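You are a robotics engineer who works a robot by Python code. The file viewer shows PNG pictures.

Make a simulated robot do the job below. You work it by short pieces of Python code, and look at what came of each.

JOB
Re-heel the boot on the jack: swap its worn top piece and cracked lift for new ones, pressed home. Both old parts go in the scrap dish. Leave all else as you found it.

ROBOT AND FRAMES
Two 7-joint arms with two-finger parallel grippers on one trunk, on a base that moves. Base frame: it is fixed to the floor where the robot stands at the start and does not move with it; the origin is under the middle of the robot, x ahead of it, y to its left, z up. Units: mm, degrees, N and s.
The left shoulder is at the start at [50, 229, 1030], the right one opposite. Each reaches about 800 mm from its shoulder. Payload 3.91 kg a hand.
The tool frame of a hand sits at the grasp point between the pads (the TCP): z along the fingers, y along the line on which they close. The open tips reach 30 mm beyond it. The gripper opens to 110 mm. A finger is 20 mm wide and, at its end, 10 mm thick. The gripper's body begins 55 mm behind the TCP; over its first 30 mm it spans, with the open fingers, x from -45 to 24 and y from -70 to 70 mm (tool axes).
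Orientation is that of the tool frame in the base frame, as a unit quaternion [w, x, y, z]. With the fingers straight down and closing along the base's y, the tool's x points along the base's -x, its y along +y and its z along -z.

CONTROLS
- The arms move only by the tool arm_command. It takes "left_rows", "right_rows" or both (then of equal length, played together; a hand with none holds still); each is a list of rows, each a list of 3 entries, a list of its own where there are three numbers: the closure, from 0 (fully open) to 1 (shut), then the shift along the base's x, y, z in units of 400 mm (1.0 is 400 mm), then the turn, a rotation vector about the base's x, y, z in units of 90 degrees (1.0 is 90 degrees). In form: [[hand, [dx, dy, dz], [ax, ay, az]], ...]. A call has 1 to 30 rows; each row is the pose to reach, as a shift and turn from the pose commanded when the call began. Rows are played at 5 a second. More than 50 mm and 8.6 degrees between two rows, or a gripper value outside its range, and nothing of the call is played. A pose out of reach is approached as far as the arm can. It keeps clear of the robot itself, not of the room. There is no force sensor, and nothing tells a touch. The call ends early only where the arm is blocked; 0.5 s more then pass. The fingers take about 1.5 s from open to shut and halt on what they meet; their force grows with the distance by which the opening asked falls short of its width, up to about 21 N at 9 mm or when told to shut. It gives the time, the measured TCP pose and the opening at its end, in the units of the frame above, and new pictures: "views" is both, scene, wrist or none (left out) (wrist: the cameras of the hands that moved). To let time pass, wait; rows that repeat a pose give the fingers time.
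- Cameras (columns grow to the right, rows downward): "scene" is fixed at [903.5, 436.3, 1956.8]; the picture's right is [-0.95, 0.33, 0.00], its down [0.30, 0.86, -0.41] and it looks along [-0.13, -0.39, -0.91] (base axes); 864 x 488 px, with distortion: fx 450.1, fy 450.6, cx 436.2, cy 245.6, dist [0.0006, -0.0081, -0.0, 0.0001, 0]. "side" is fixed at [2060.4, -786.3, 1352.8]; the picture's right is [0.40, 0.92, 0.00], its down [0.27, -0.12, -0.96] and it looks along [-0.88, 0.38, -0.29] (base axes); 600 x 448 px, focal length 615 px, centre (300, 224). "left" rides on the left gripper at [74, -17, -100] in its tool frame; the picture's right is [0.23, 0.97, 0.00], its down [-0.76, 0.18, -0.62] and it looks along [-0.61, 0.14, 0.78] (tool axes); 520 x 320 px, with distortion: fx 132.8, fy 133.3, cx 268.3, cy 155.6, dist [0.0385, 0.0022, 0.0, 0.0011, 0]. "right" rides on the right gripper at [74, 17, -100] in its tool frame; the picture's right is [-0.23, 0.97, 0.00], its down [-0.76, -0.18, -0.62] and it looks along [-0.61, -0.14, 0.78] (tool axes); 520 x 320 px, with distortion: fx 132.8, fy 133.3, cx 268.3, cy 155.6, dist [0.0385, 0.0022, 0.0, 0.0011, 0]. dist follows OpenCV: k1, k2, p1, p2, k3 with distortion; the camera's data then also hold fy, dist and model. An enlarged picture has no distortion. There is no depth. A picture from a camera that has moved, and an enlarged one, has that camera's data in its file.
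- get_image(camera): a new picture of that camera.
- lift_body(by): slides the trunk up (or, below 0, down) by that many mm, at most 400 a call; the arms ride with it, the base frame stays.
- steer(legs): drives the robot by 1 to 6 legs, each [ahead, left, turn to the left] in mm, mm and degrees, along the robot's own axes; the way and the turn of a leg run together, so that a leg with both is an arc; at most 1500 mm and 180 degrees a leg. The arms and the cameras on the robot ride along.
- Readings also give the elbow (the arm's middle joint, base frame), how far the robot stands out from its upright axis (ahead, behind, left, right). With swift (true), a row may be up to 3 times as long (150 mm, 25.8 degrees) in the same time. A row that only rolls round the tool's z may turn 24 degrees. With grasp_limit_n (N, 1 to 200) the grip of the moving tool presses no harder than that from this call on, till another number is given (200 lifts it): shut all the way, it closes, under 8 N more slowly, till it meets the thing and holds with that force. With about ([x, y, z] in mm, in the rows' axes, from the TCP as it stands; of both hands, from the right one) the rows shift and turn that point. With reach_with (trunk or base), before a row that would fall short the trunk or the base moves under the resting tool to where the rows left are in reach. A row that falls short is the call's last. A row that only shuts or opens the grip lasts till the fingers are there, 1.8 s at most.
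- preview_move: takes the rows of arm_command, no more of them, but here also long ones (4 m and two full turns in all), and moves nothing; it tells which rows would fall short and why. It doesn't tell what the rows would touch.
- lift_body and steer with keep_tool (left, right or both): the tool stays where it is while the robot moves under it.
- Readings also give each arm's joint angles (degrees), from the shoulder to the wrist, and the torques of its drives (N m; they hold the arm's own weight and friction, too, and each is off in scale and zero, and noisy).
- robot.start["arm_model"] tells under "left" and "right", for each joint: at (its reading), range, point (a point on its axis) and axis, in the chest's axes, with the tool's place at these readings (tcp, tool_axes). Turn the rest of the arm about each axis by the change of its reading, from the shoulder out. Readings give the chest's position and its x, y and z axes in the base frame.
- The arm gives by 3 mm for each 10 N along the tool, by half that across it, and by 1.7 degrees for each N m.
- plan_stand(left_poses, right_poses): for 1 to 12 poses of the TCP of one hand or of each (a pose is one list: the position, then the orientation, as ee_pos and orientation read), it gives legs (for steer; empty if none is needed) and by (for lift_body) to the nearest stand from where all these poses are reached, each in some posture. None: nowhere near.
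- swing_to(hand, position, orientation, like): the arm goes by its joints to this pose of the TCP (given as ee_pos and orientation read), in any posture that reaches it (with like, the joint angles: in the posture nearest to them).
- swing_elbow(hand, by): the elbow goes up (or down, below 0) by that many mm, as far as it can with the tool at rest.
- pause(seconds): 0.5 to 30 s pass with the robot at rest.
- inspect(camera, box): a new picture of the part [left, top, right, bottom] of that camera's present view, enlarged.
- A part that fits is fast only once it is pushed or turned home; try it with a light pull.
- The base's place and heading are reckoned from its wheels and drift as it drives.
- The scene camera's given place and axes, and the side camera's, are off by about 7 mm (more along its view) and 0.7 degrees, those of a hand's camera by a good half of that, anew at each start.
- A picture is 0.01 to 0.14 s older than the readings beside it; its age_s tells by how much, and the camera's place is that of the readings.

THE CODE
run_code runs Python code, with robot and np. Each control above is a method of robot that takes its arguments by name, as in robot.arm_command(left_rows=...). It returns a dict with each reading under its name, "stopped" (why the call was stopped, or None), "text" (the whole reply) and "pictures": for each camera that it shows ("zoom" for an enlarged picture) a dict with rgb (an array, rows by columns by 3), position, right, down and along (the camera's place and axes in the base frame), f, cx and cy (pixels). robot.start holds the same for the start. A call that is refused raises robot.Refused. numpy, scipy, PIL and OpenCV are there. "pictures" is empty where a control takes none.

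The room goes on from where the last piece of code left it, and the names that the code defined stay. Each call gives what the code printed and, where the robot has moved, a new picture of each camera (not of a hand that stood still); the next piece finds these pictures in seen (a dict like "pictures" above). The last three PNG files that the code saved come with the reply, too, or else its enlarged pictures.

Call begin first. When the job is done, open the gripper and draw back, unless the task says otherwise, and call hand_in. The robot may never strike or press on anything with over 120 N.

Request:
begin()

```text
The code runs in /workdir/runs/start0.
clock: 0.0
left_ee_pos: [347.0, 62.7, 1257.6]
left_orientation: [-0.001, 0.001, 1.0, 0.0]
left_width: 110.1
left_joint angles: [154.3, 12.0, -107.9, 64.0, -31.3, 115.2, -124.4]
left_joint torques: [8.71, 1.43, 2.48, -3.88, 0.11, 0.03, 0.01]
left_elbow: [186.3, 273.6, 1304.6]
right_ee_pos: [354.5, -218.4, 1231.0]
right_orientation: [0.001, 0.0, 1.0, 0.001]
right_width: 109.8
right_joint angles: [-18.3, 146.7, 57.9, 79.5, 143.3, -114.4, 40.9]
right_joint torques: [7.24, 3.17, 3.75, -4.39, -0.03, -0.13, -0.07]
right_elbow: [143.5, -383.9, 1281.0]
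trunk travel left (down, up): [-250.0, 253.0]
robot x, y, heading: [0.5, -0.4, 0.5]
stands out: [402.0, 295.0, 346.0, 459.0]
chest position: [0.4, 0.4, 1030.8]
chest axes: [[1.0, 0.0, 0.0], [0.0, 1.0, 0.0], [0.0, 0.0, 1.0]]
at 0 s; pictures: scene, right, left, side
```

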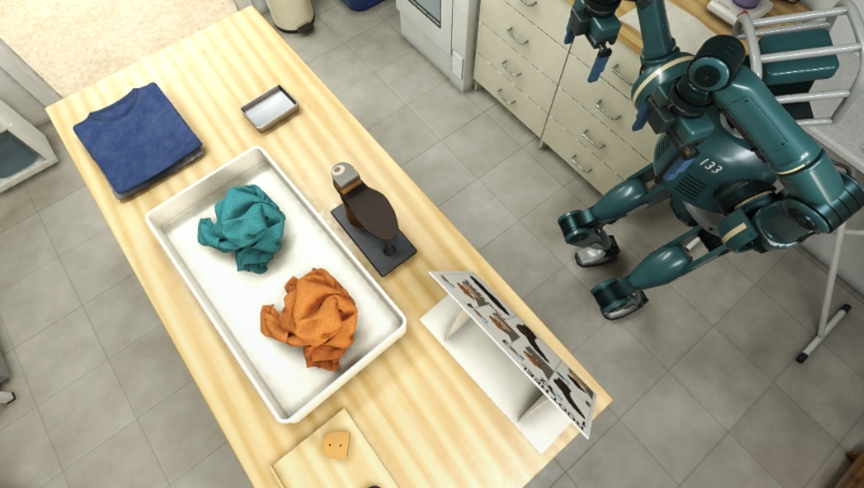

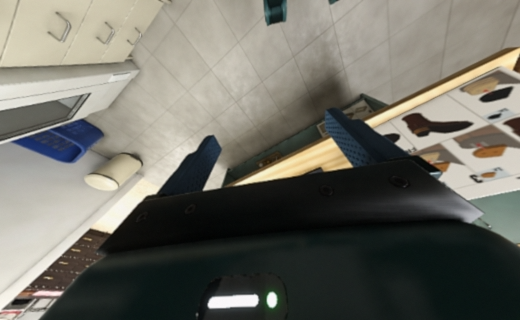

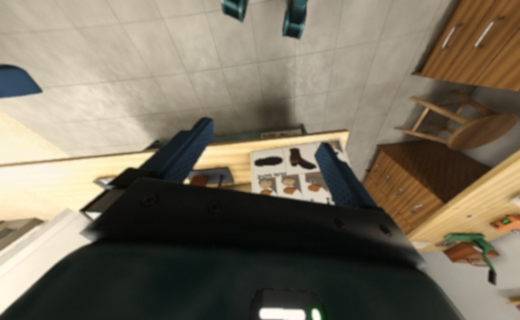

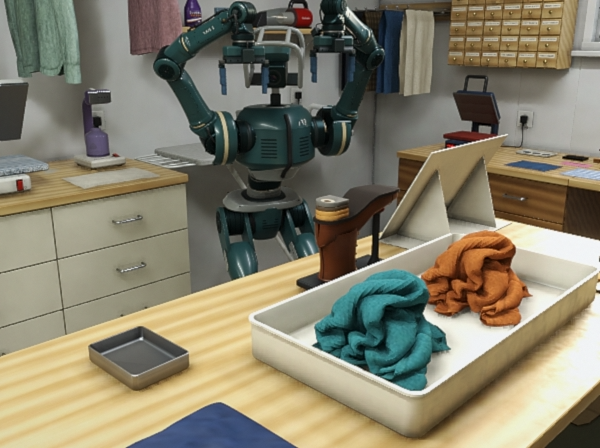

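```python
import json
print({k:(v if k not in('pictures','text','arm_model') else '') for k,v in robot.start.items()})
print(robot.start['arm_model'])
for c,p in robot.start['pictures'].items(): print(c,{k:v for k,v in p.items() if k!='rgb'})
r=robot.inspect(camera='scene',box=[300,140,440,290])
r=robot.inspect(camera='side',box=[280,170,420,300])
r=robot.inspect(camera='scene',box=[260,388,420,488])
```

```text
{'stopped': None, 'text': '', 'clock': 0.0, 'left_ee_pos': [347.0, 62.7, 1257.6], 'left_orientation': [-0.001, 0.001, 1.0, 0.0], 'left_width': 110.1, 'left_joint angles': [154.3, 12.0, -107.9, 64.0, -31.3, 115.2, -124.4], 'left_joint torques': [8.71, 1.43, 2.48, -3.88, 0.11, 0.03, 0.01], 'left_elbow': [186.3, 273.6, 1304.6], 'right_ee_pos': [354.5, -218.4, 1231.0], 'right_orientation': [0.001, 0.0, 1.0, 0.001], 'right_width': 109.8, 'right_joint angles': [-18.3, 146.7, 57.9, 79.5, 143.3, -114.4, 40.9], 'right_joint torques': [7.24, 3.17, 3.75, -4.39, -0.03, -0.13, -0.07], 'right_elbow': [143.5, -383.9, 1281.0], 'trunk travel left (down, up)': [-250.0, 253.0], 'robot x, y, heading': [0.5, -0.4, 0.5], 'stands out': [402.0, 295.0, 346.0, 459.0], 'chest position': [0.4, 0.4, 1030.8], 'chest axes': [[1.0, 0.0, 0.0], [0.0, 1.0, 0.0], [0.0, 0.0, 1.0]], 'pictures': '', 'arm_model': ''}
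{'left': {'at': [154.29, 11.97, -107.92, 64.04, -31.3, 115.16, -124.42], 'range': [[-66.0, 170.0], [-23.0, 147.0], [-147.0, 147.0], [2.0, 144.0], [-164.0, 164.0], [-115.0, 115.0], [-172.0, 172.0]], 'point': [[50.0, 164.6, 0.0], [50.0, 229.0, 0.0], [89.5, 248.3, 82.0], [188.8, 274.7, 274.1], [242.4, 214.9, 330.4], [346.9, 62.8, 417.3], [346.9, 62.7, 362.3]], 'axis': [[0.0, -1.0, 0.0], [-0.901, 0.0, 0.4339], [-0.4244, -0.2074, -0.8814], [0.8296, 0.301, -0.4703], [-0.5121, 0.7461, -0.4257], [0.8246, 0.5658, -0.0003], [0.0, 0.0006, 1.0]], 'slides': [False, False, False, False, False, False, False], 'tcp': [346.9, 62.6, 227.3], 'tool_axes': [[-1.0, -0.0007, 0.0], [-0.0007, 1.0, -0.0006], [0.0, -0.0006, -1.0]]}, 'right': {'at': [-18.34, 146.68, 57.85, 79.45, 143.27, -114.44, 40.91], 'range': [[-66.0, 170.0], [-23.0, 147.0], [-147.0, 147.0], [2.0, 144.0], [-164.0, 164.0], [-115.0, 115.0], [-172.0, 172.0]], 'point': [[50.0, -164.6, 0.0], [50.0, -229.0, 0.0], [74.4, -280.1, 73.8], [144.5, -385.1, 251.4], [213.4, -341.4, 305.8], [353.9, -220.0, 390.3], [353.9, -220.0, 335.3]], 'axis': [[0.0, -1.0, 0.0], [-0.9492, 0.0, 0.3146], [0.2629, -0.5493, 0.7932], [-0.7117, 0.4446, 0.5438], [0.6885, 0.595, 0.4146], [0.6537, -0.7568, 0.0005], [0.001, 0.0002, -1.0]], 'slides': [False, False, False, False, False, False, False], 'tcp': [354.1, -220.0, 200.3], 'tool_axes': [[-1.0, 0.0017, -0.001], [0.0017, 1.0, 0.0002], [0.001, 0.0002, -1.0]]}}
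scene {'position': array([ 903.5,  436.3, 1956.8]), 'right': array([-0.9451,  0.3267,  0.    ]), 'down': array([ 0.2976,  0.8609, -0.4126]), 'along': array([-0.1348, -0.39  , -0.9109]), 'f': 450.1, 'cx': 436.2, 'cy': 245.6, 'fy': 450.6, 'dist': array([ 0.0006, -0.0081, -0.    ,  0.0001,  0.    ]), 'model': 'radial', 'age_s': 0.104}
right {'position': array([ 280.9, -203. , 1329.6]), 'right': array([2.288e-01, 9.735e-01, 2.000e-04]), 'down': array([ 0.7607, -0.1789,  0.6239]), 'along': array([ 0.6075, -0.1426, -0.7815]), 'f': 132.8, 'cx': 268.3, 'cy': 155.6, 'fy': 133.3, 'dist': array([0.0385, 0.0022, 0.    , 0.0011, 0.    ]), 'model': 'radial', 'age_s': 0.104}
left {'position': array([ 273.9,   46.6, 1357.6]), 'right': array([-2.290e-01,  9.734e-01, -2.000e-04]), 'down': array([0.7625, 0.1795, 0.6216]), 'along': array([ 0.6051,  0.1421, -0.7833]), 'f': 132.8, 'cx': 268.3, 'cy': 155.6, 'fy': 133.3, 'dist': array([0.0385, 0.0022, 0.    , 0.0011, 0.    ]), 'model': 'radial', 'age_s': 0.115}
side {'position': array([2060.4, -786.3, 1352.8]), 'right': array([0.3984, 0.9172, 0.    ]), 'down': array([ 0.2674, -0.1161, -0.9566]), 'along': array([-0.8774,  0.3811, -0.2915]), 'f': 615.4, 'cx': 300.0, 'cy': 224.0, 'age_s': 0.096}
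at 0 s; pictures: 002_zoom.png, 003_zoom.png, 004_zoom.png
```

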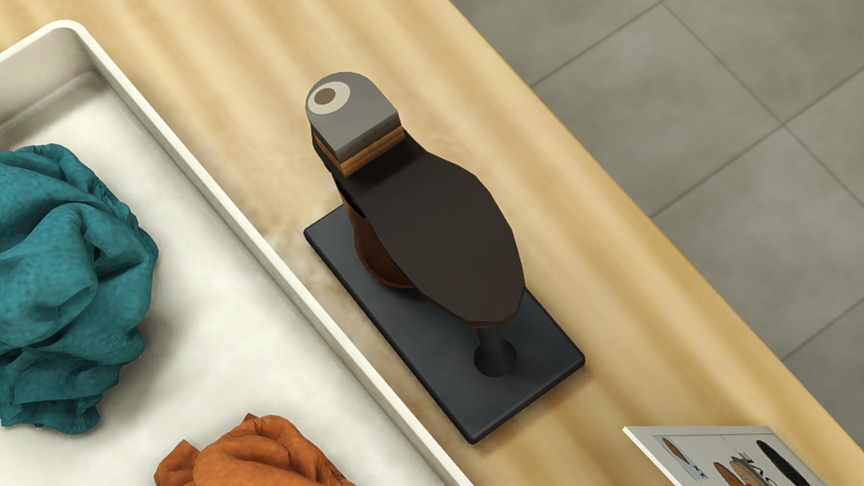

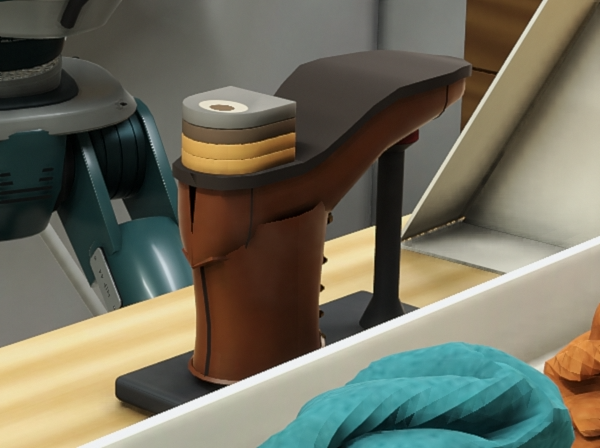

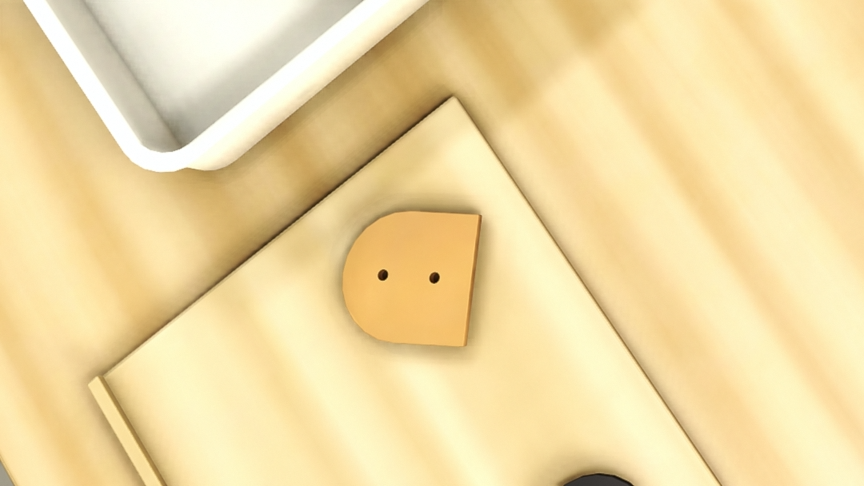

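```python
r=robot.inspect(camera='scene',box=[420,260,620,450])
r=robot.inspect(camera='left',box=[240,130,370,215])
r=robot.inspect(camera='right',box=[370,50,520,210])
```

```text
at 0 s; pictures: 005_zoom.png, 006_zoom.png, 007_zoom.png
```

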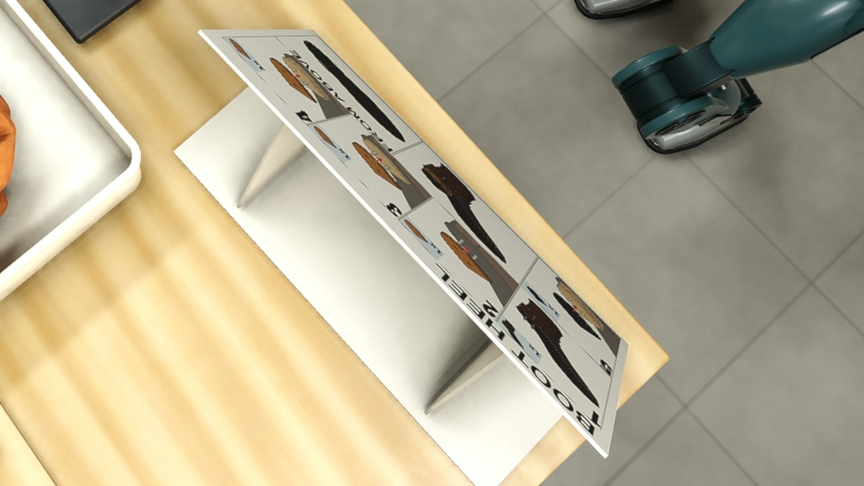

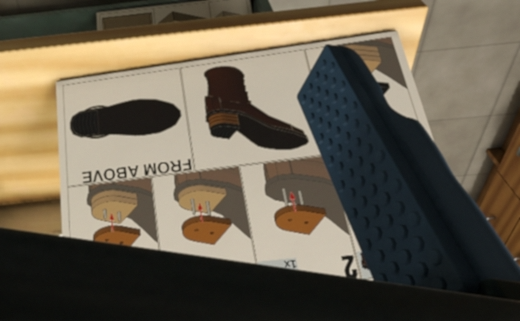

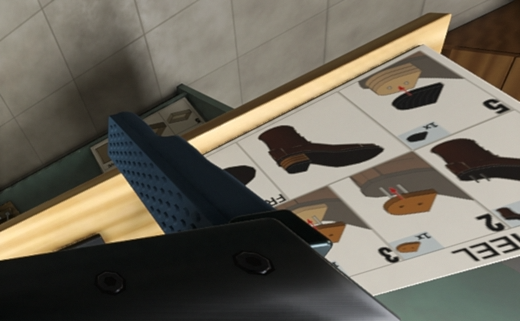

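```python
import cv2
from PIL import Image
from scipy.spatial.transform import Rotation as Rot
np.set_printoptions(precision=2,suppress=True,linewidth=160)
def ray(p,u,v):
    f=p['f'];fy=p.get('fy',f)
    if 'dist' in p and p['dist'] is not None:
        K=np.array([[f,0,p['cx']],[0,fy,p['cy']],[0,0,1]])
        x,y=cv2.undistortPointsIter(np.array([[[u,v]]],float),K,np.array(p['dist'],float),None,None,(3,100,1e-9))[0,0]
    else: x=(u-p['cx'])/f;y=(v-p['cy'])/fy
    d=np.array(p['along'])+x*np.array(p['right'])+y*np.array(p['down'])
    return np.array(p['position'],float),d/np.linalg.norm(d)
def onz(p,u,v,z):
    o,d=ray(p,u,v);return o+d*(z-o[2])/d[2]
def tri(*obs):
    A=np.zeros((3,3));b=np.zeros(3);rs=[]
    for p,u,v in obs:
        o,d=ray(p,u,v);M=np.eye(3)-np.outer(d,d);A+=M;b+=M@o;rs.append((o,M))
    X=np.linalg.solve(A,b)
    return X,np.array([np.linalg.norm(M@(X-o)) for o,M in rs])
def proj(p,X):
    X=np.atleast_2d(np.array(X,float))-np.array(p['position'])
    c=np.stack([X@p['right'],X@p['down'],X@p['along']],1)
    f=p['f'];fy=p.get('fy',f)
    K=np.array([[f,0,p['cx']],[0,fy,p['cy']],[0,0,1]])
    dist=np.array(p['dist'],float) if p.get('dist') is not None else np.zeros(5)
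    return cv2.projectPoints(c,np.zeros(3),np.zeros(3),K,dist)[0][:,0]
def zoom(cam,box):
    return robot.inspect(camera=cam,box=[int(b) for b in box])['pictures']['zoom']
S0=robot.start['pictures']
zs=zoom('scene',[300,140,440,290]); zd=zoom('side',[280,170,420,300])
print({k:v for k,v in zs.items() if k!='rgb'})
print('heel wear mark',tri((zs,325,96),(zd,222,107)))
print('heel corner far(breast, +x side)',tri((zs,335,152),(zd,296,102)))
print('jack base corner',tri((zs,304,231),(zd,160,402)))
print('dish corners',tri((S0['scene'],260,131),(S0['side'],188,352)),tri((S0['scene'],241,109),(S0['side'],134,377)),tri((S0['scene'],279,85),(S0['side'],89,346)),tri((S0['scene'],299,106),(S0['side'],140,327)))
print('card top corners',tri((S0['scene'],429,272),(S0['side'],432,152)),tri((S0['scene'],588,438),(S0['side'],508,134)))
print('tray',tri((S0['scene'],258,148),(S0['side'],250,317)),tri((S0['scene'],147,217),(S0['side'],418,396)))
```

```text
{'position': array([ 903.5,  436.3, 1956.8]), 'right': array([-0.95,  0.33,  0.  ]), 'down': array([ 0.3 ,  0.86, -0.41]), 'along': array([-0.13, -0.39, -0.91]), 'f': 1461.2, 'cx': 646.9, 'cy': 342.4, 'age_s': 0.104}
heel wear mark (array([ 930.61, -235.21, 1022.22]), array([2.74, 2.74]))
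heel corner far(breast, +x side) (array([ 935.29, -186.01, 1020.94]), array([2.07, 2.07]))
jack base corner (array([ 972.92, -267.67,  835.24]), array([25.31, 25.31]))
dish corners (array([1124.61, -586.84,  838.95]), array([0.78, 0.78])) (array([1167.24, -686.49,  840.44]), array([2.91, 2.91])) (array([1034.87, -742.23,  842.4 ]), array([3.64, 3.64])) (array([ 990.95, -645.54,  836.9 ]), array([0.04, 0.04]))
card top corners (array([ 807.81,  113.18, 1079.72]), array([0.34, 0.34])) (array([ 637.23,  505.85, 1076.17]), array([2.44, 2.44]))
tray (array([1131.86, -479.34,  888.56]), array([2., 2.])) (array([1454.  , -352.03,  888.33]), array([3.06, 3.06]))
at 0 s; pictures: 008_zoom.png, 009_zoom.png
```

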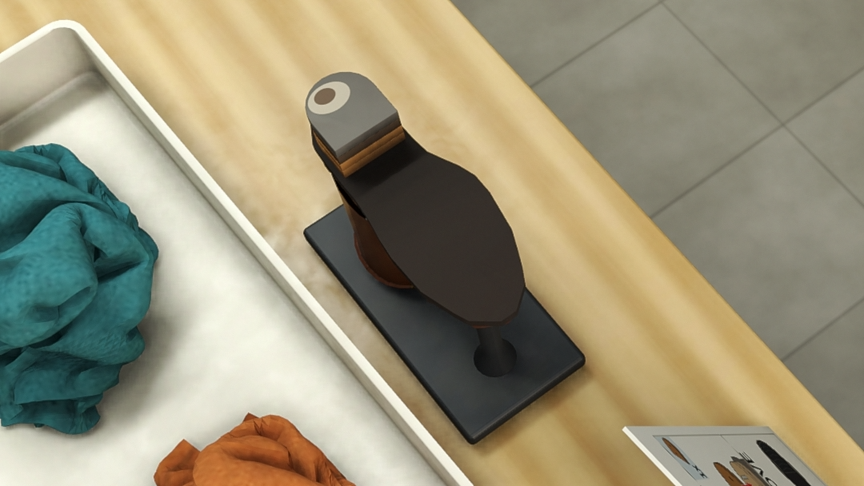

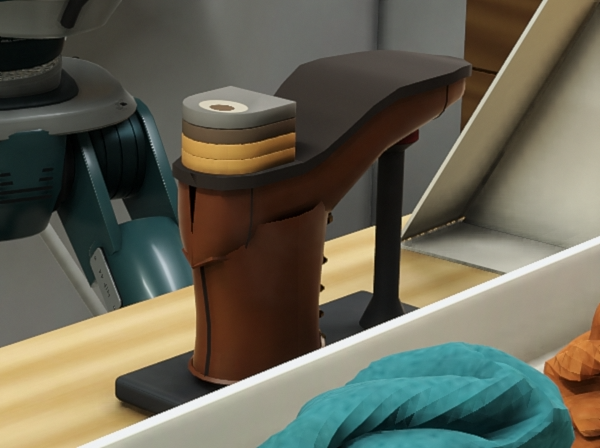

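```python
def topdown(p,z,x0,x1,y0,y1,s=1.0,grid=100,name='map.png'):
    # x up, y left
    H=int((x1-x0)*s);W=int((y1-y0)*s)
    xs=x1-np.arange(H)/s; ys=y1-np.arange(W)/s
    XX,YY=np.meshgrid(xs,ys,indexing='ij')
    P=np.stack([XX.ravel(),YY.ravel(),np.full(XX.size,z)],1)
    uv=proj(p,P).astype(np.float32)
    im=cv2.remap(np.ascontiguousarray(p['rgb']),uv[:,0].reshape(H,W),uv[:,1].reshape(H,W),cv2.INTER_CUBIC)
    if grid:
        for x in range(int(np.ceil(x0/grid)*grid),int(x1),grid):
            r=int((x1-x)*s);cv2.line(im,(0,r),(W,r),(255,0,0),1);cv2.putText(im,str(x),(2,r-2),0,0.4,(255,0,0),1)
        for y in range(int(np.ceil(y0/grid)*grid),int(y1),grid):
            c=int((y1-y)*s);cv2.line(im,(c,0),(c,H),(255,0,0),1);cv2.putText(im,str(y),(c+2,10),0,0.4,(255,0,0),1)
    if name: Image.fromarray(im).save(name)
    return im
topdown(S0['scene'],812,300,1800,-1200,800,0.6)
for n,(u,v) in dict(c1=(612,400),c2=(251,7),c3=(47,108),lift=(336,445),bd1=(344,408),bd2=(272,467),top=(375,486)).items(): print(n,onz(S0['scene'],u,v,812))
```

```text
c1 [466.14 471.91 812.  ]
c2 [ 1063.73 -1186.63   812.  ]
c3 [1773.06 -933.67  812.  ]
lift [1120.67  350.82  812.  ]
bd1 [1082.98  277.91  812.  ]
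bd2 [1270.14  348.02  812.  ]
top [1058.02  461.72  812.  ]
at 0 s; pictures: map.png
```

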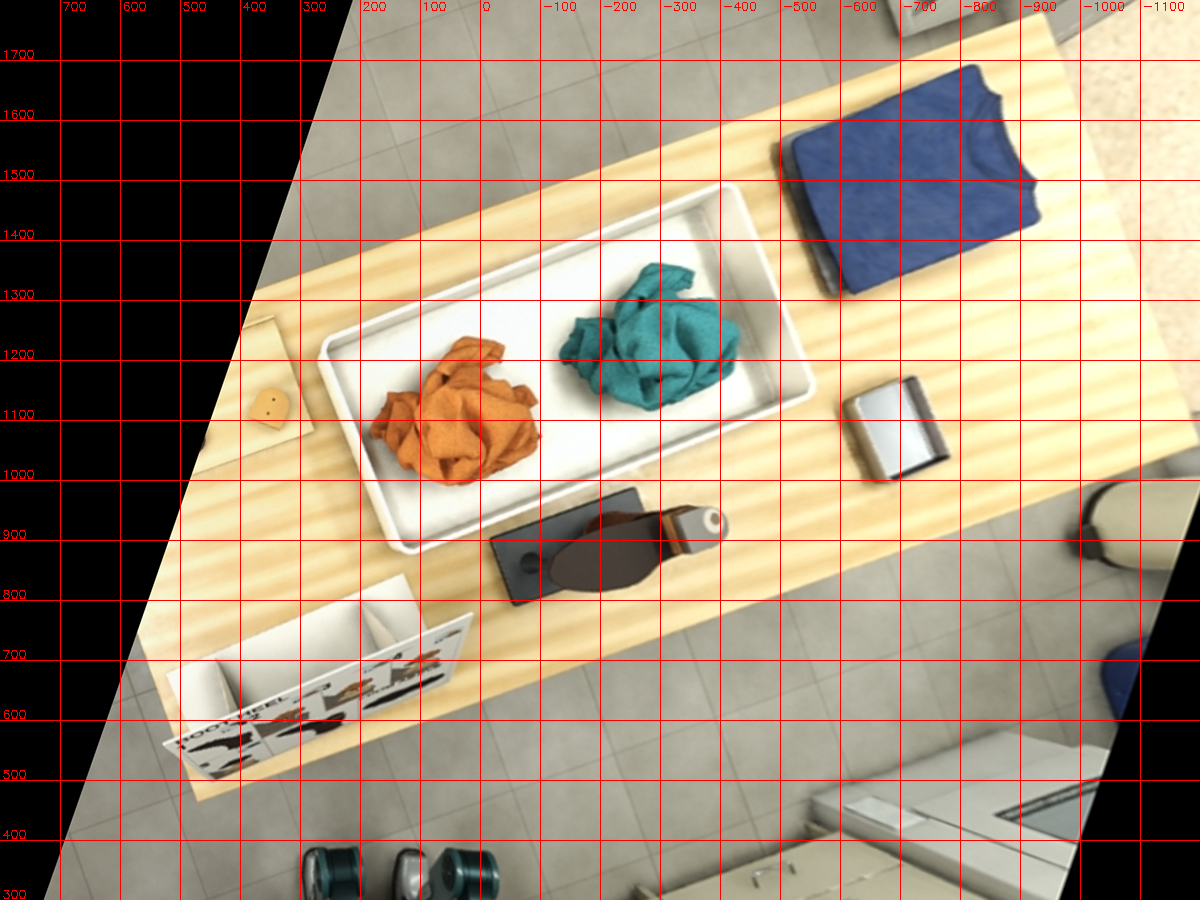

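```python
ST=dict(robot.start)
def upd(r):
    for k,v in r.items():
        if k not in('pictures','text'): ST[k]=v
    if r.get('stopped'): print('STOPPED:',r['stopped'])
    return r
def q2R(q): return Rot.from_quat([q[1],q[2],q[3],q[0]])
def R2q(R):
    q=R.as_quat();return [float(q[3]),float(q[0]),float(q[1]),float(q[2])]
def pose(h): return np.array(ST[h+'_ee_pos'],float),q2R(ST[h+'_orientation'])
DOWN=Rot.from_matrix([[-1,0,0],[0,1,0],[0,0,-1]])
def Rz(a): return Rot.from_euler('z',a,degrees=True)
def Ry(a): return Rot.from_euler('y',a,degrees=True)
def Rx(a): return Rot.from_euler('x',a,degrees=True)
GR={'left':0.0,'right':0.0}
def mkrows(dp,dR,g,step=40,astep=7.5,hold=0):
    rv=dR.as_rotvec(degrees=True)
    n=max(1,int(np.ceil(max(np.linalg.norm(dp)/step,np.linalg.norm(rv)/astep))))
    rows=[[float(g),[float(x) for x in dp*(i/n)/400],[float(x) for x in rv*(i/n)/90]] for i in range(1,n+1)]
    return rows+[rows[-1]]*hold
def rel(h,dp=(0,0,0),dR=None,g=None,step=40,astep=7.5,hold=0,views='none',**kw):
    dp=np.array(dp,float);dR=dR if dR is not None else Rot.identity()
    if g is not None: GR[h]=g
    n=len(mkrows(dp,dR,GR[h],step,astep,hold))
    k=int(np.ceil(n/29))
    for i in range(k):
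        rows=mkrows(dp/k,Rot.from_rotvec(dR.as_rotvec()/k),GR[h],step,astep,hold if i==k-1 else 0)
        a={h+'_rows':rows}
        if views!='none': a['views']=views
        r=upd(robot.arm_command(**a,**kw))
        if r.get('stopped'): break
    return r
def goto(h,p=None,R=None,**kw):
    p0,R0=pose(h)
    p=p0 if p is None else np.array(p,float);R=R0 if R is None else R
    r=rel(h,p-p0,R*R0.inv(),**kw)
    p1,R1=pose(h)
    print(h,'at',p1,'err',p1-p,'rot err',(R1*R.inv()).as_rotvec(degrees=True),'w',ST[h+'_width'])
    return r
def prev(h,p,R):
    p0,R0=pose(h)
    rows=mkrows(np.array(p,float)-p0,R*R0.inv(),GR[h],60,10)[:30]
    r=robot.preview_move(**{h+'_rows':rows});print(r['text']);return r
def info():
    for k in ['left_ee_pos','left_orientation','left_width','left_joint angles','left_elbow','right_ee_pos','right_orientation','right_width','right_joint angles','right_elbow','trunk travel left (down, up)','robot x, y, heading','stands out','chest position']: print(k,ST[k])
prev('left',[430,190,1220],Rz(20)*Ry(-40)*DOWN)
```

```text
every row is in reach
at 0 s; pictures: scene, side
```

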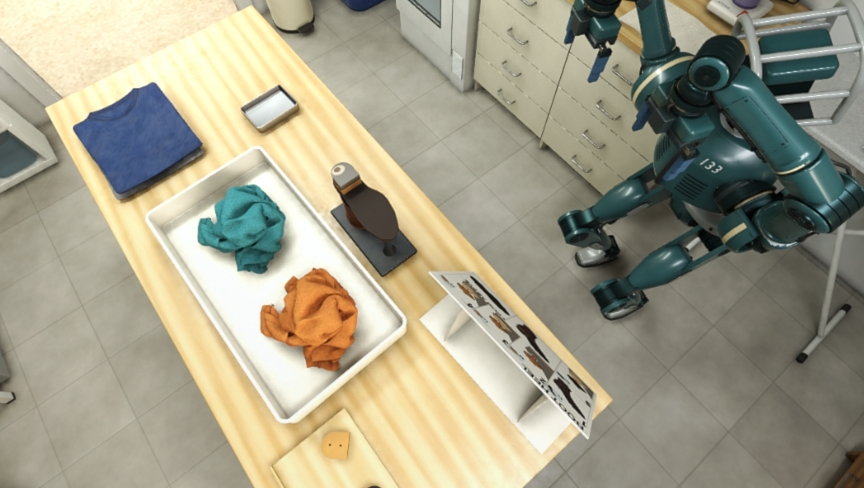

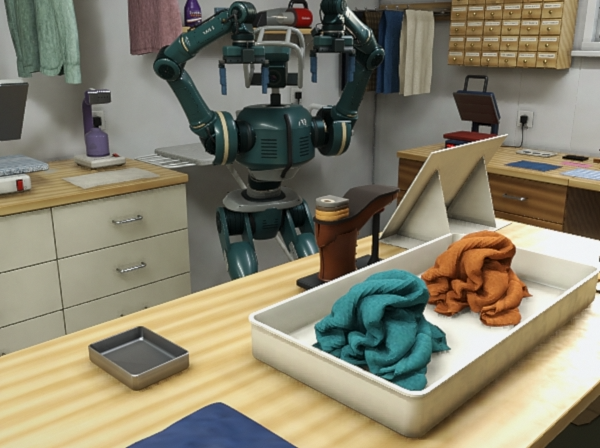

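```python
goto('left',[500,230,1150],Rz(20)*Ry(-35)*DOWN)
info()
```

```text
left at [ 497.3  230.7 1150. ] err [-2.7  0.7  0. ] rot err [-0.07 -0.01  0.15] w 110.1
left_ee_pos [497.3, 230.7, 1150.0]
left_orientation [0.296, -0.167, 0.939, 0.052]
left_width 110.1
left_joint angles [149.8, 37.4, -120.0, 94.6, -77.2, 84.7, -112.7]
left_elbow [188.1, 403.0, 1244.2]
right_ee_pos [354.5, -218.6, 1231.0]
right_orientation [0.001, 0.0, 1.0, 0.001]
right_width 109.8
right_joint angles [-18.3, 146.6, 57.8, 79.6, 143.3, -114.4, 41.0]
right_elbow [144.8, -386.3, 1280.6]
trunk travel left (down, up) [-250.0, 253.0]
robot x, y, heading [0.5, -0.4, 0.5]
stands out [544.0, 295.0, 477.0, 460.0]
chest position [-0.5, -0.1, 1030.1]
at 2 s; pictures: scene, left, side
```

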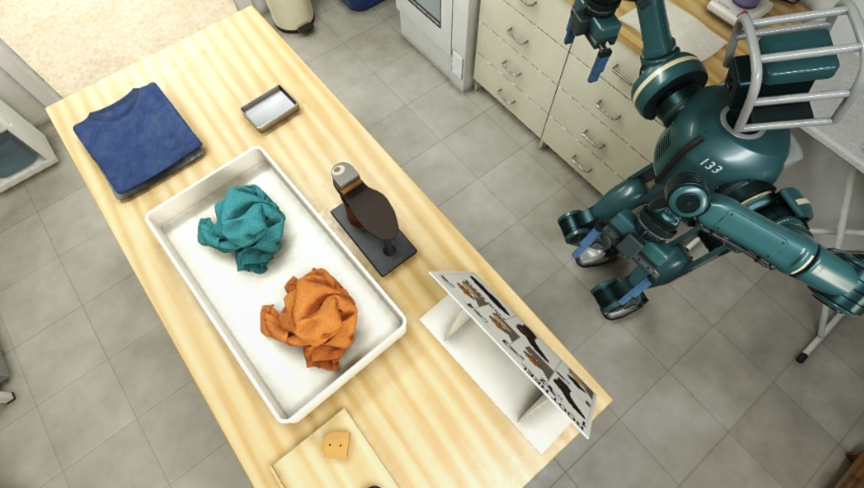

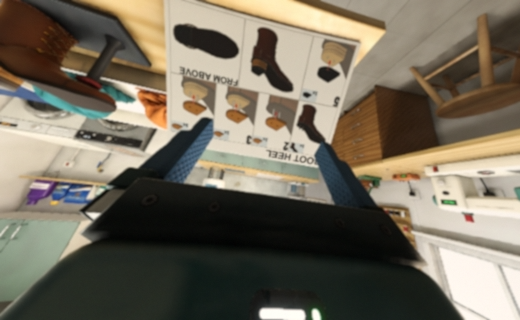

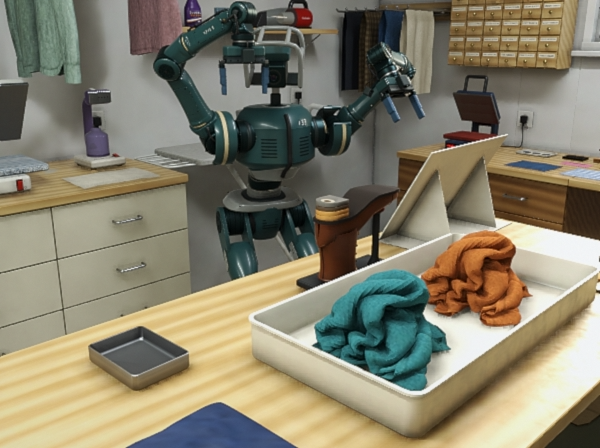

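```python
def show(p,name,rot=0,scale=1):
    im=p['rgb'] if isinstance(p,dict) else p
    im=np.ascontiguousarray(np.rot90(im,rot))
    if scale!=1: im=cv2.resize(im,None,fx=scale,fy=scale,interpolation=cv2.INTER_CUBIC)
    Image.fromarray(im).save(name)
show(zoom('left',[150,0,380,175]),'a.png',2,2)
show(zoom('left',[160,70,265,150]),'b.png',2,2)
show(zoom('left',[255,25,365,165]),'c.png',2,2)
```

```text
at 2 s; pictures: a.png, b.png, c.png
```

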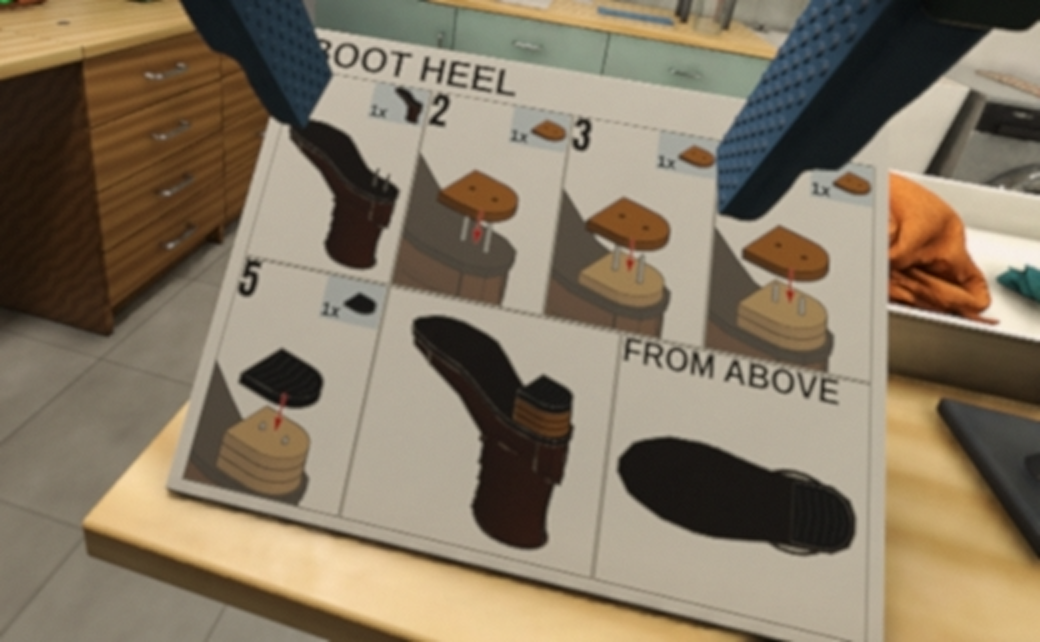

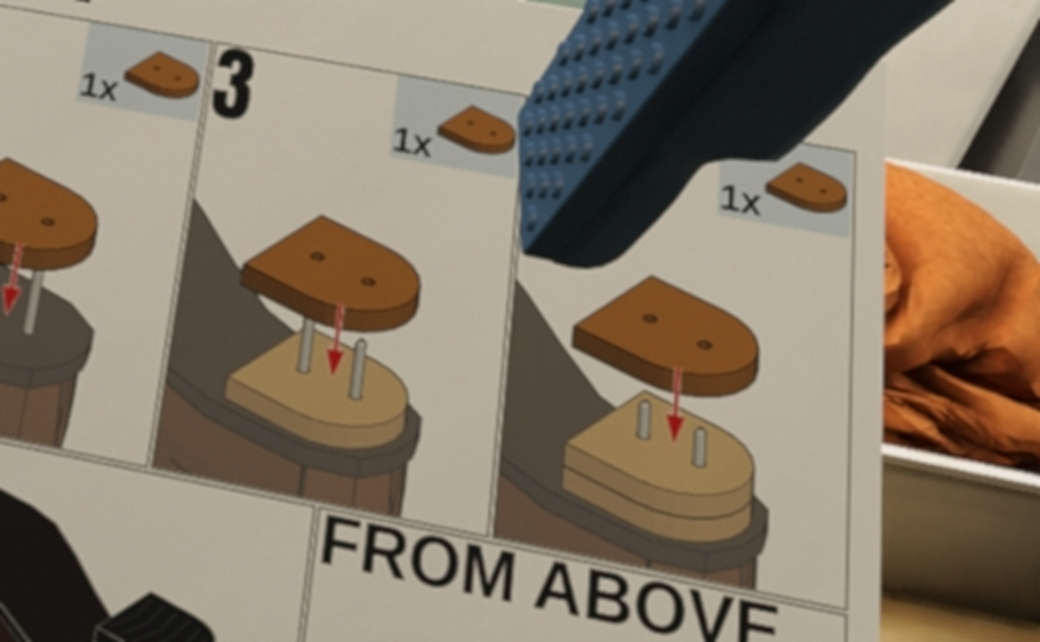

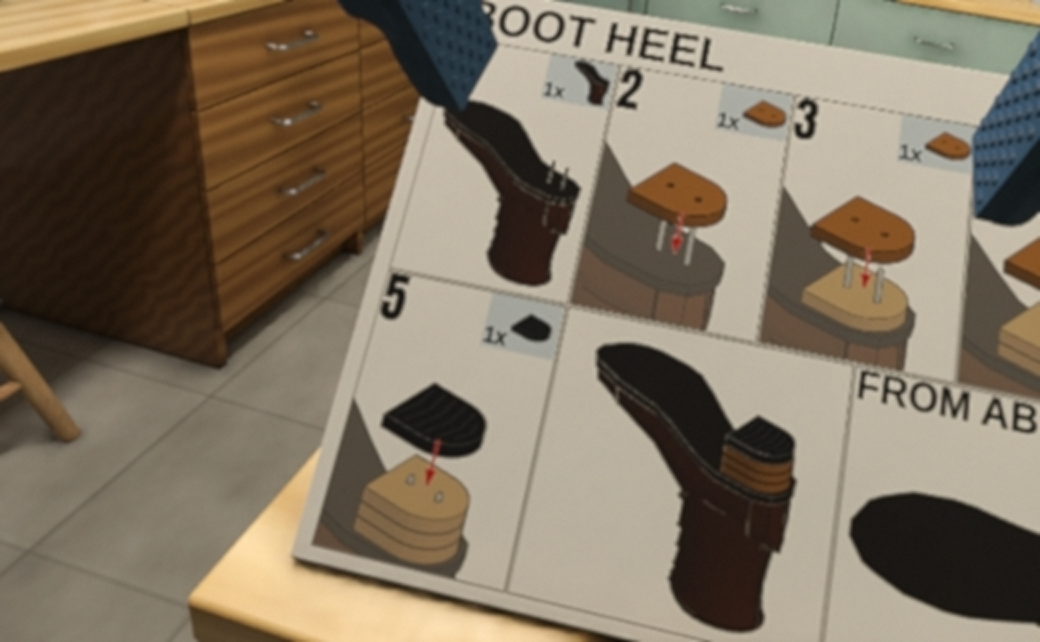

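```python
show(zoom('right',[150,0,450,200]),'a.png',2,2)
show(zoom('scene',[480,130,864,488]),'b.png',0,1.5)
topdown(S0['scene'],0,-800,2200,-1500,1500,0.35,grid=200,name='c.png')
```

```text
at 2 s; pictures: a.png, b.png, c.png
```

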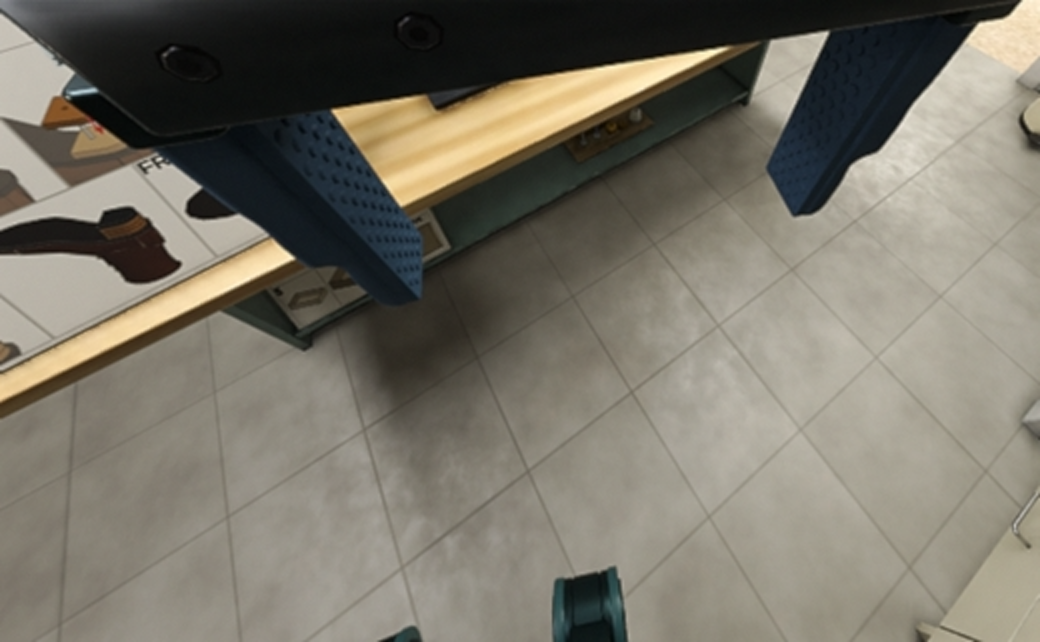

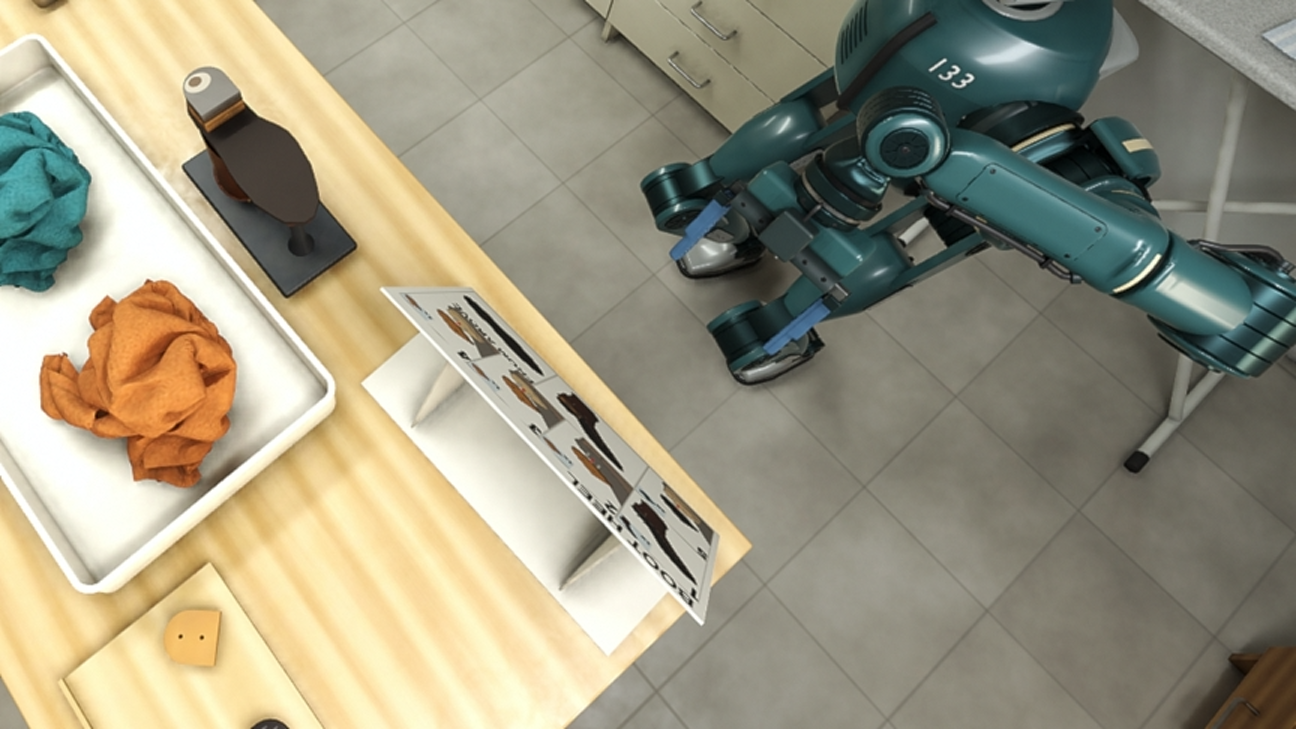

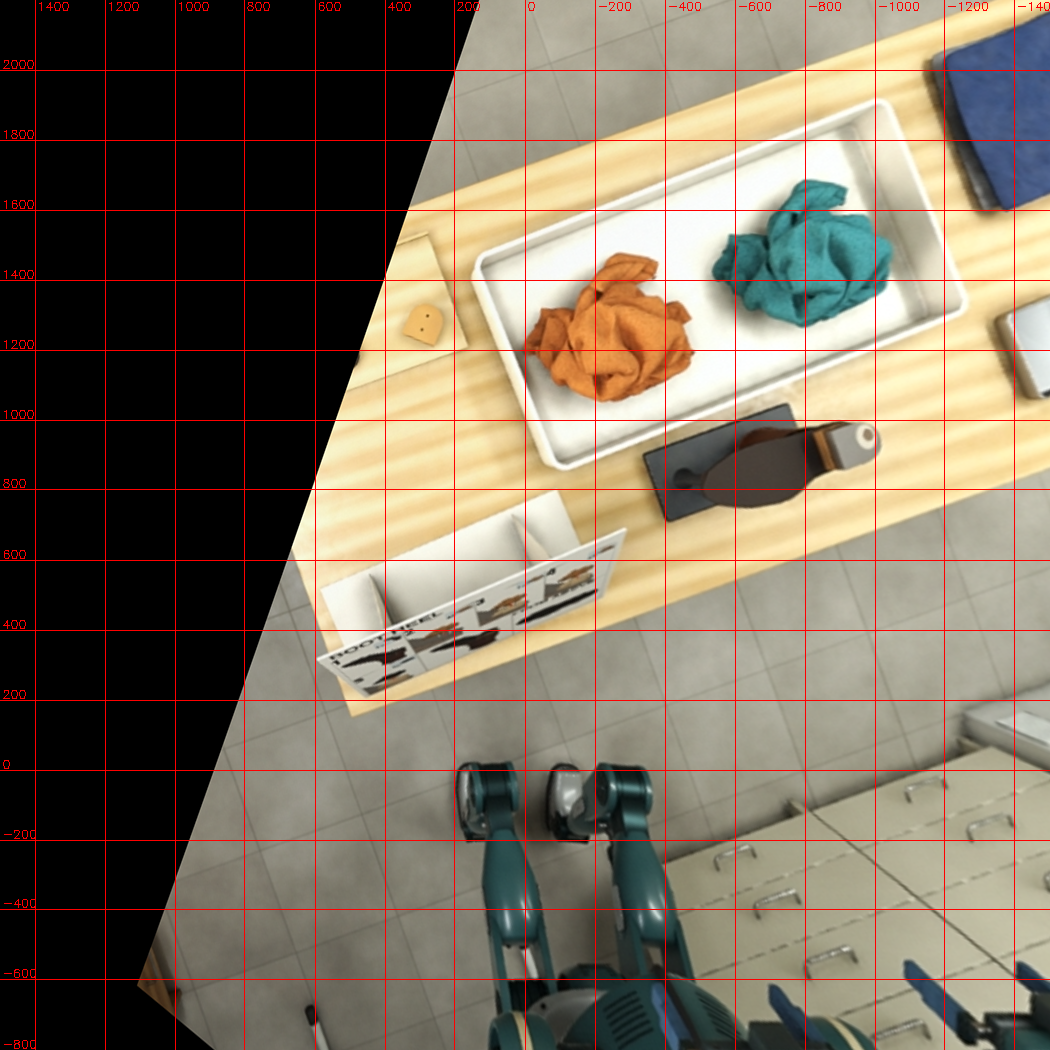

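```python
TH=19.8
U=np.array([np.cos(np.radians(TH)),np.sin(np.radians(TH)),0]);V=np.array([-U[1],U[0],0]);Z=np.array([0,0,1.])
def uv(P): P=np.array(P,float);return np.array([P@U,P@V,P[2]])
def xy(u,v,z=0): return u*U+v*V+z*Z
L0=S0['left'];R0=S0['right']
for n,(a,b) in dict(deskA=(416,74),deskA2=(462,0),deskB=(378,146),deskB2=(365,181),stool1=(409,98),stool2=(395,128),stool3=(456,92),frame=(304,124)).items(): print(n,uv(onz(L0,a,b,0)))
print('frame R',uv(onz(R0,382,94,0)))
print('ironing foot',uv(onz(S0['scene'],801,358,0)),'desk',uv(onz(S0['scene'],848,455,0)))
print('table corner',uv([466,472,812]),uv(onz(L0,350,130,812)))
print('knee',tri((S0['scene'],606,292),(S0['side'],305,262)))
topdown(L0,0,-1000,2200,-1200,2600,0.3,grid=200,name='c.png')
show(zoom('side',[130,0,450,300]),'b.png',0,1.5)
```

```text
deskA [ 616.24 1163.1     0.  ]
deskA2 [ 233.58 1192.79    0.  ]
deskB [1348.21 1153.99    0.  ]
deskB2 [1989.  1208.9    0. ]
stool1 [ 812.45 1212.96    0.  ]
stool2 [1121.91 1236.03    0.  ]
stool3 [ 817.43 1571.63    0.  ]
frame [951.66 265.33   0.  ]
frame R [1050.04  393.      0.  ]
ironing foot [-447.43  811.96    0.  ] desk [-259.08 1150.06    0.  ]
table corner [598.33 286.24 812.  ] [600.31 281.81 812.  ]
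knee (array([175.59, 117.01, 543.64]), array([65.39, 65.39]))
at 2 s; pictures: c.png, b.png
```

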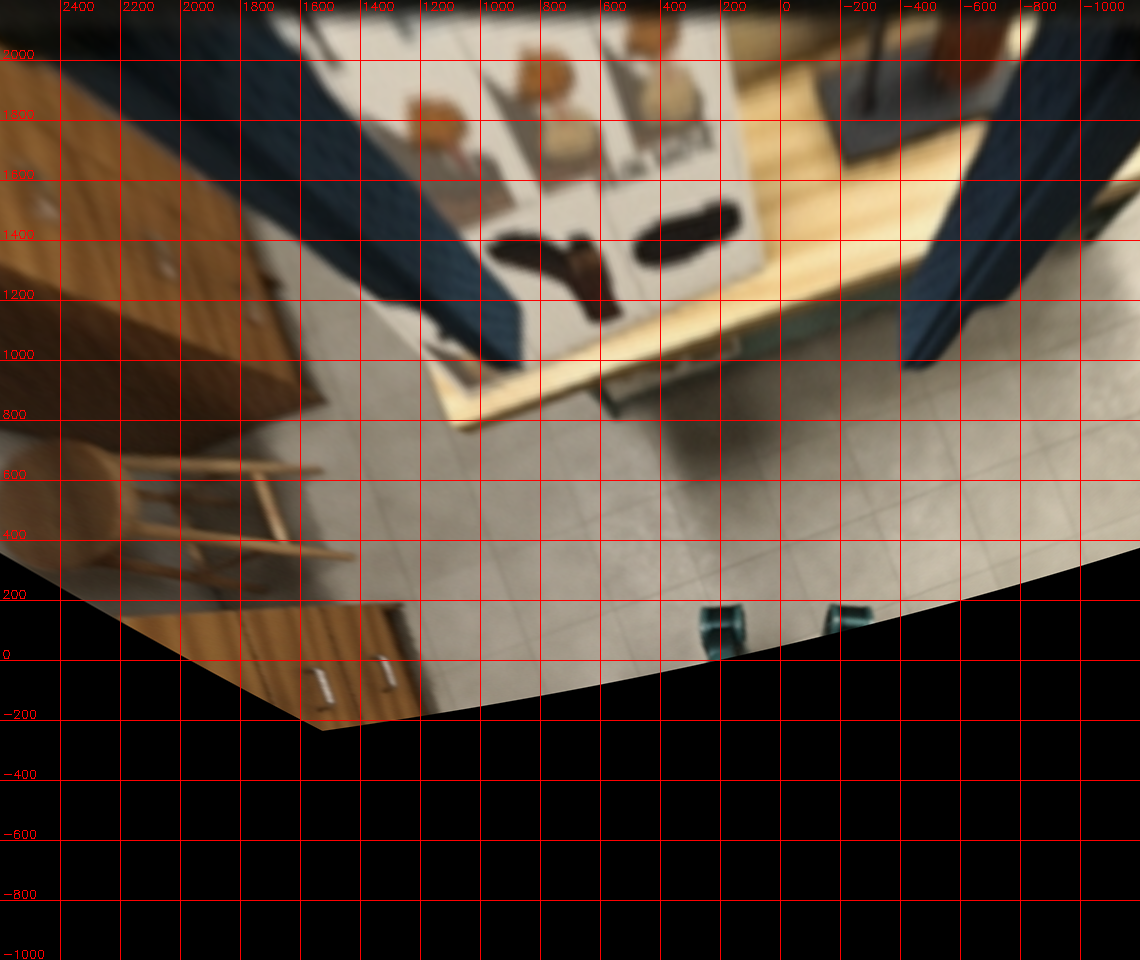

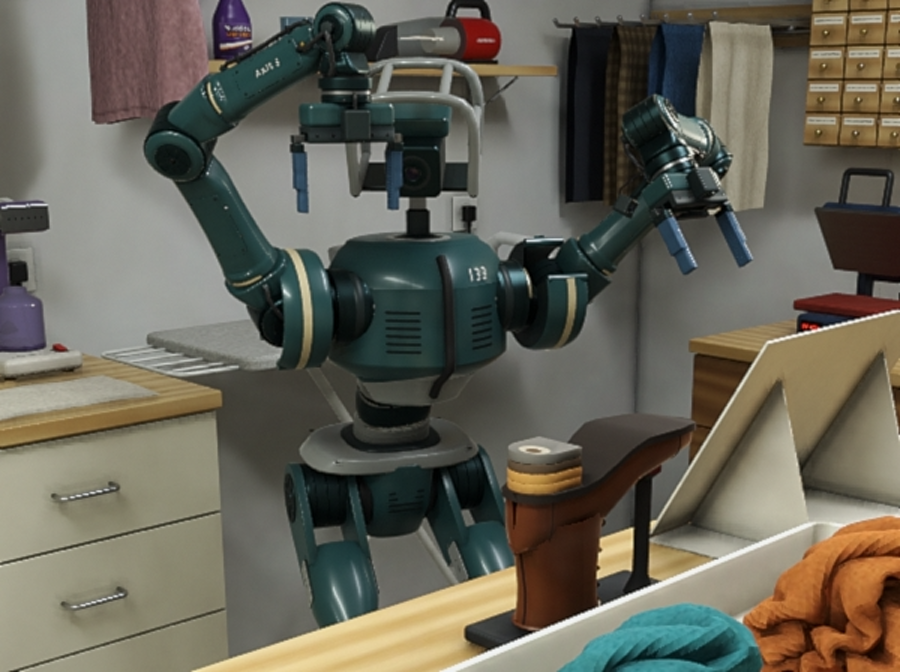

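```python
goto('left',[380,230,1230],Ry(-15)*DOWN)
def base(): return np.array(ST['robot x, y, heading'],float)
def drive_to(P,hd=None,**kw):
    b=base();d=Rz(-b[2]).apply(np.array([P[0]-b[0],P[1]-b[1],0]))
    legs=[[float(d[0]),float(d[1]),0]] if np.linalg.norm(d)>1 else []
    if hd is not None: legs.append([0,0,float((hd-b[2]+180)%360-180)])
    r=upd(robot.steer(legs=legs,**kw));b=base();print('base',b,'uv',uv([b[0],b[1],0]));return r
drive_to([120,-20],TH)
drive_to(xy(280,-470))
info()
```

```text
left at [ 385.2  230.7 1229.8] err [ 5.2  0.7 -0.2] rot err [-0.1  -0.29 -0.13] w 110.1
base [119.4 -22.2  19.4] uv [104.82 -61.33   0.  ]
base [ 421.2 -345.5   18.9] uv [ 279.27 -467.75    0.  ]
left_ee_pos [711.7, 0.1, 1230.2]
left_orientation [0.132, -0.163, 0.978, 0.022]
left_width 110.1
left_joint angles [156.1, 40.2, -109.4, 84.9, -53.3, 108.3, -136.1]
left_elbow [435.4, 97.3, 1258.0]
right_ee_pos [828.5, -437.2, 1231.5]
right_orientation [0.0, -0.163, 0.987, 0.0]
right_width 109.8
right_joint angles [-18.3, 146.7, 57.9, 79.5, 143.3, -114.4, 40.9]
right_elbow [685.2, -661.9, 1282.1]
trunk travel left (down, up) [-250.0, 253.0]
robot x, y, heading [421.2, -345.5, 18.9]
stands out [412.0, 295.0, 485.0, 459.0]
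chest position [421.8, -343.9, 1030.1]
at 10 s; pictures: scene, right, left, side
```

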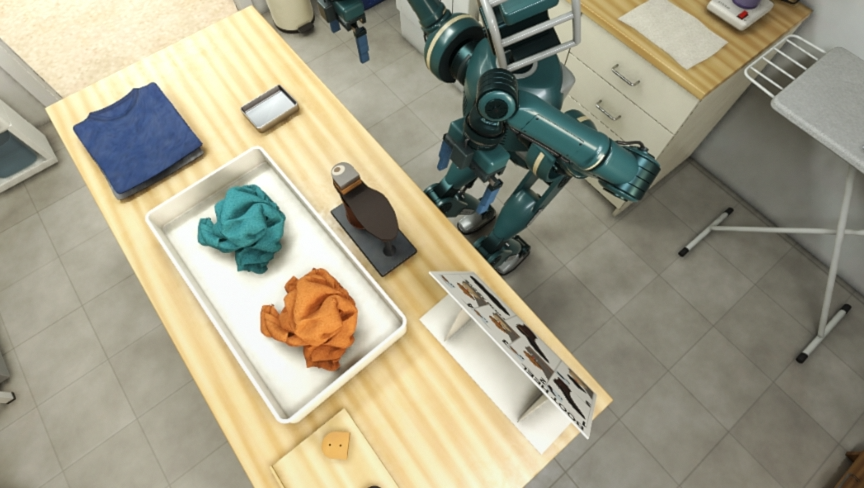

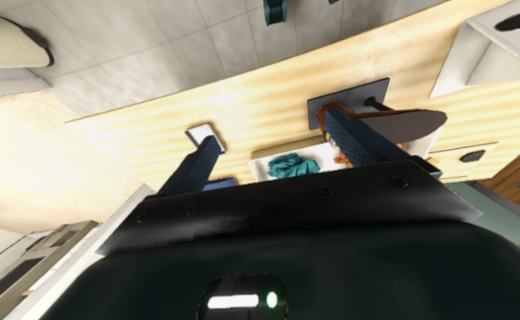

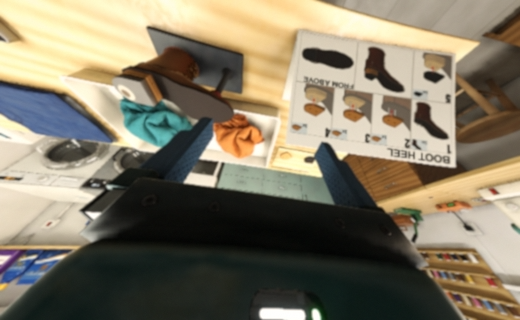

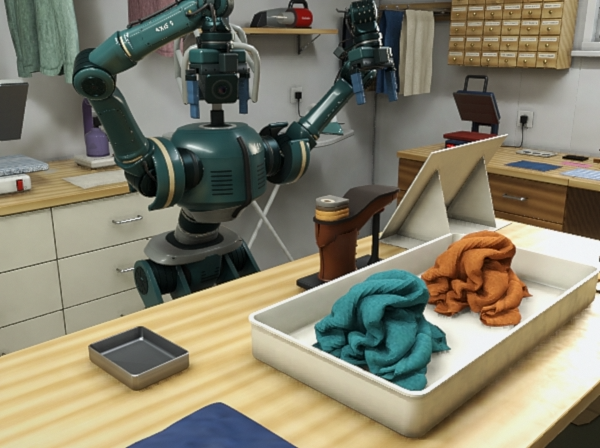

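```python
upd(robot.lift_body(by=150))
z1=zoom('scene',[318,152,372,200]);z2=zoom('side',[300,185,365,230])
show(z1,'a.png');show(z2,'b.png')
a=onz(zs,335,152,1021);b=onz(zs,399,111,1021);print(a,b,np.linalg.norm(a-b),np.degrees(np.arctan2(*(a-b)[1::-1])))
info()
```

```text
[ 934.24 -188.1  1021.  ] [ 879.61 -207.55 1021.  ] 57.99133884272409 19.593198698541023
left_ee_pos [711.5, -0.4, 1379.9]
left_orientation [0.132, -0.163, 0.978, 0.021]
left_width 110.1
left_joint angles [156.2, 40.2, -109.6, 84.9, -53.2, 108.2, -136.1]
left_elbow [436.2, 97.1, 1406.4]
right_ee_pos [828.8, -437.4, 1379.5]
right_orientation [0.0, -0.163, 0.987, 0.0]
right_width 109.8
right_joint angles [-18.3, 146.6, 57.8, 79.5, 143.3, -114.4, 40.9]
right_elbow [682.5, -661.8, 1430.3]
trunk travel left (down, up) [-400.0, 103.0]
robot x, y, heading [421.4, -345.7, 18.9]
stands out [413.0, 295.0, 486.0, 460.0]
chest position [422.8, -343.7, 1179.8]
at 12 s; pictures: scene, right, left, side, a.png, b.png
```

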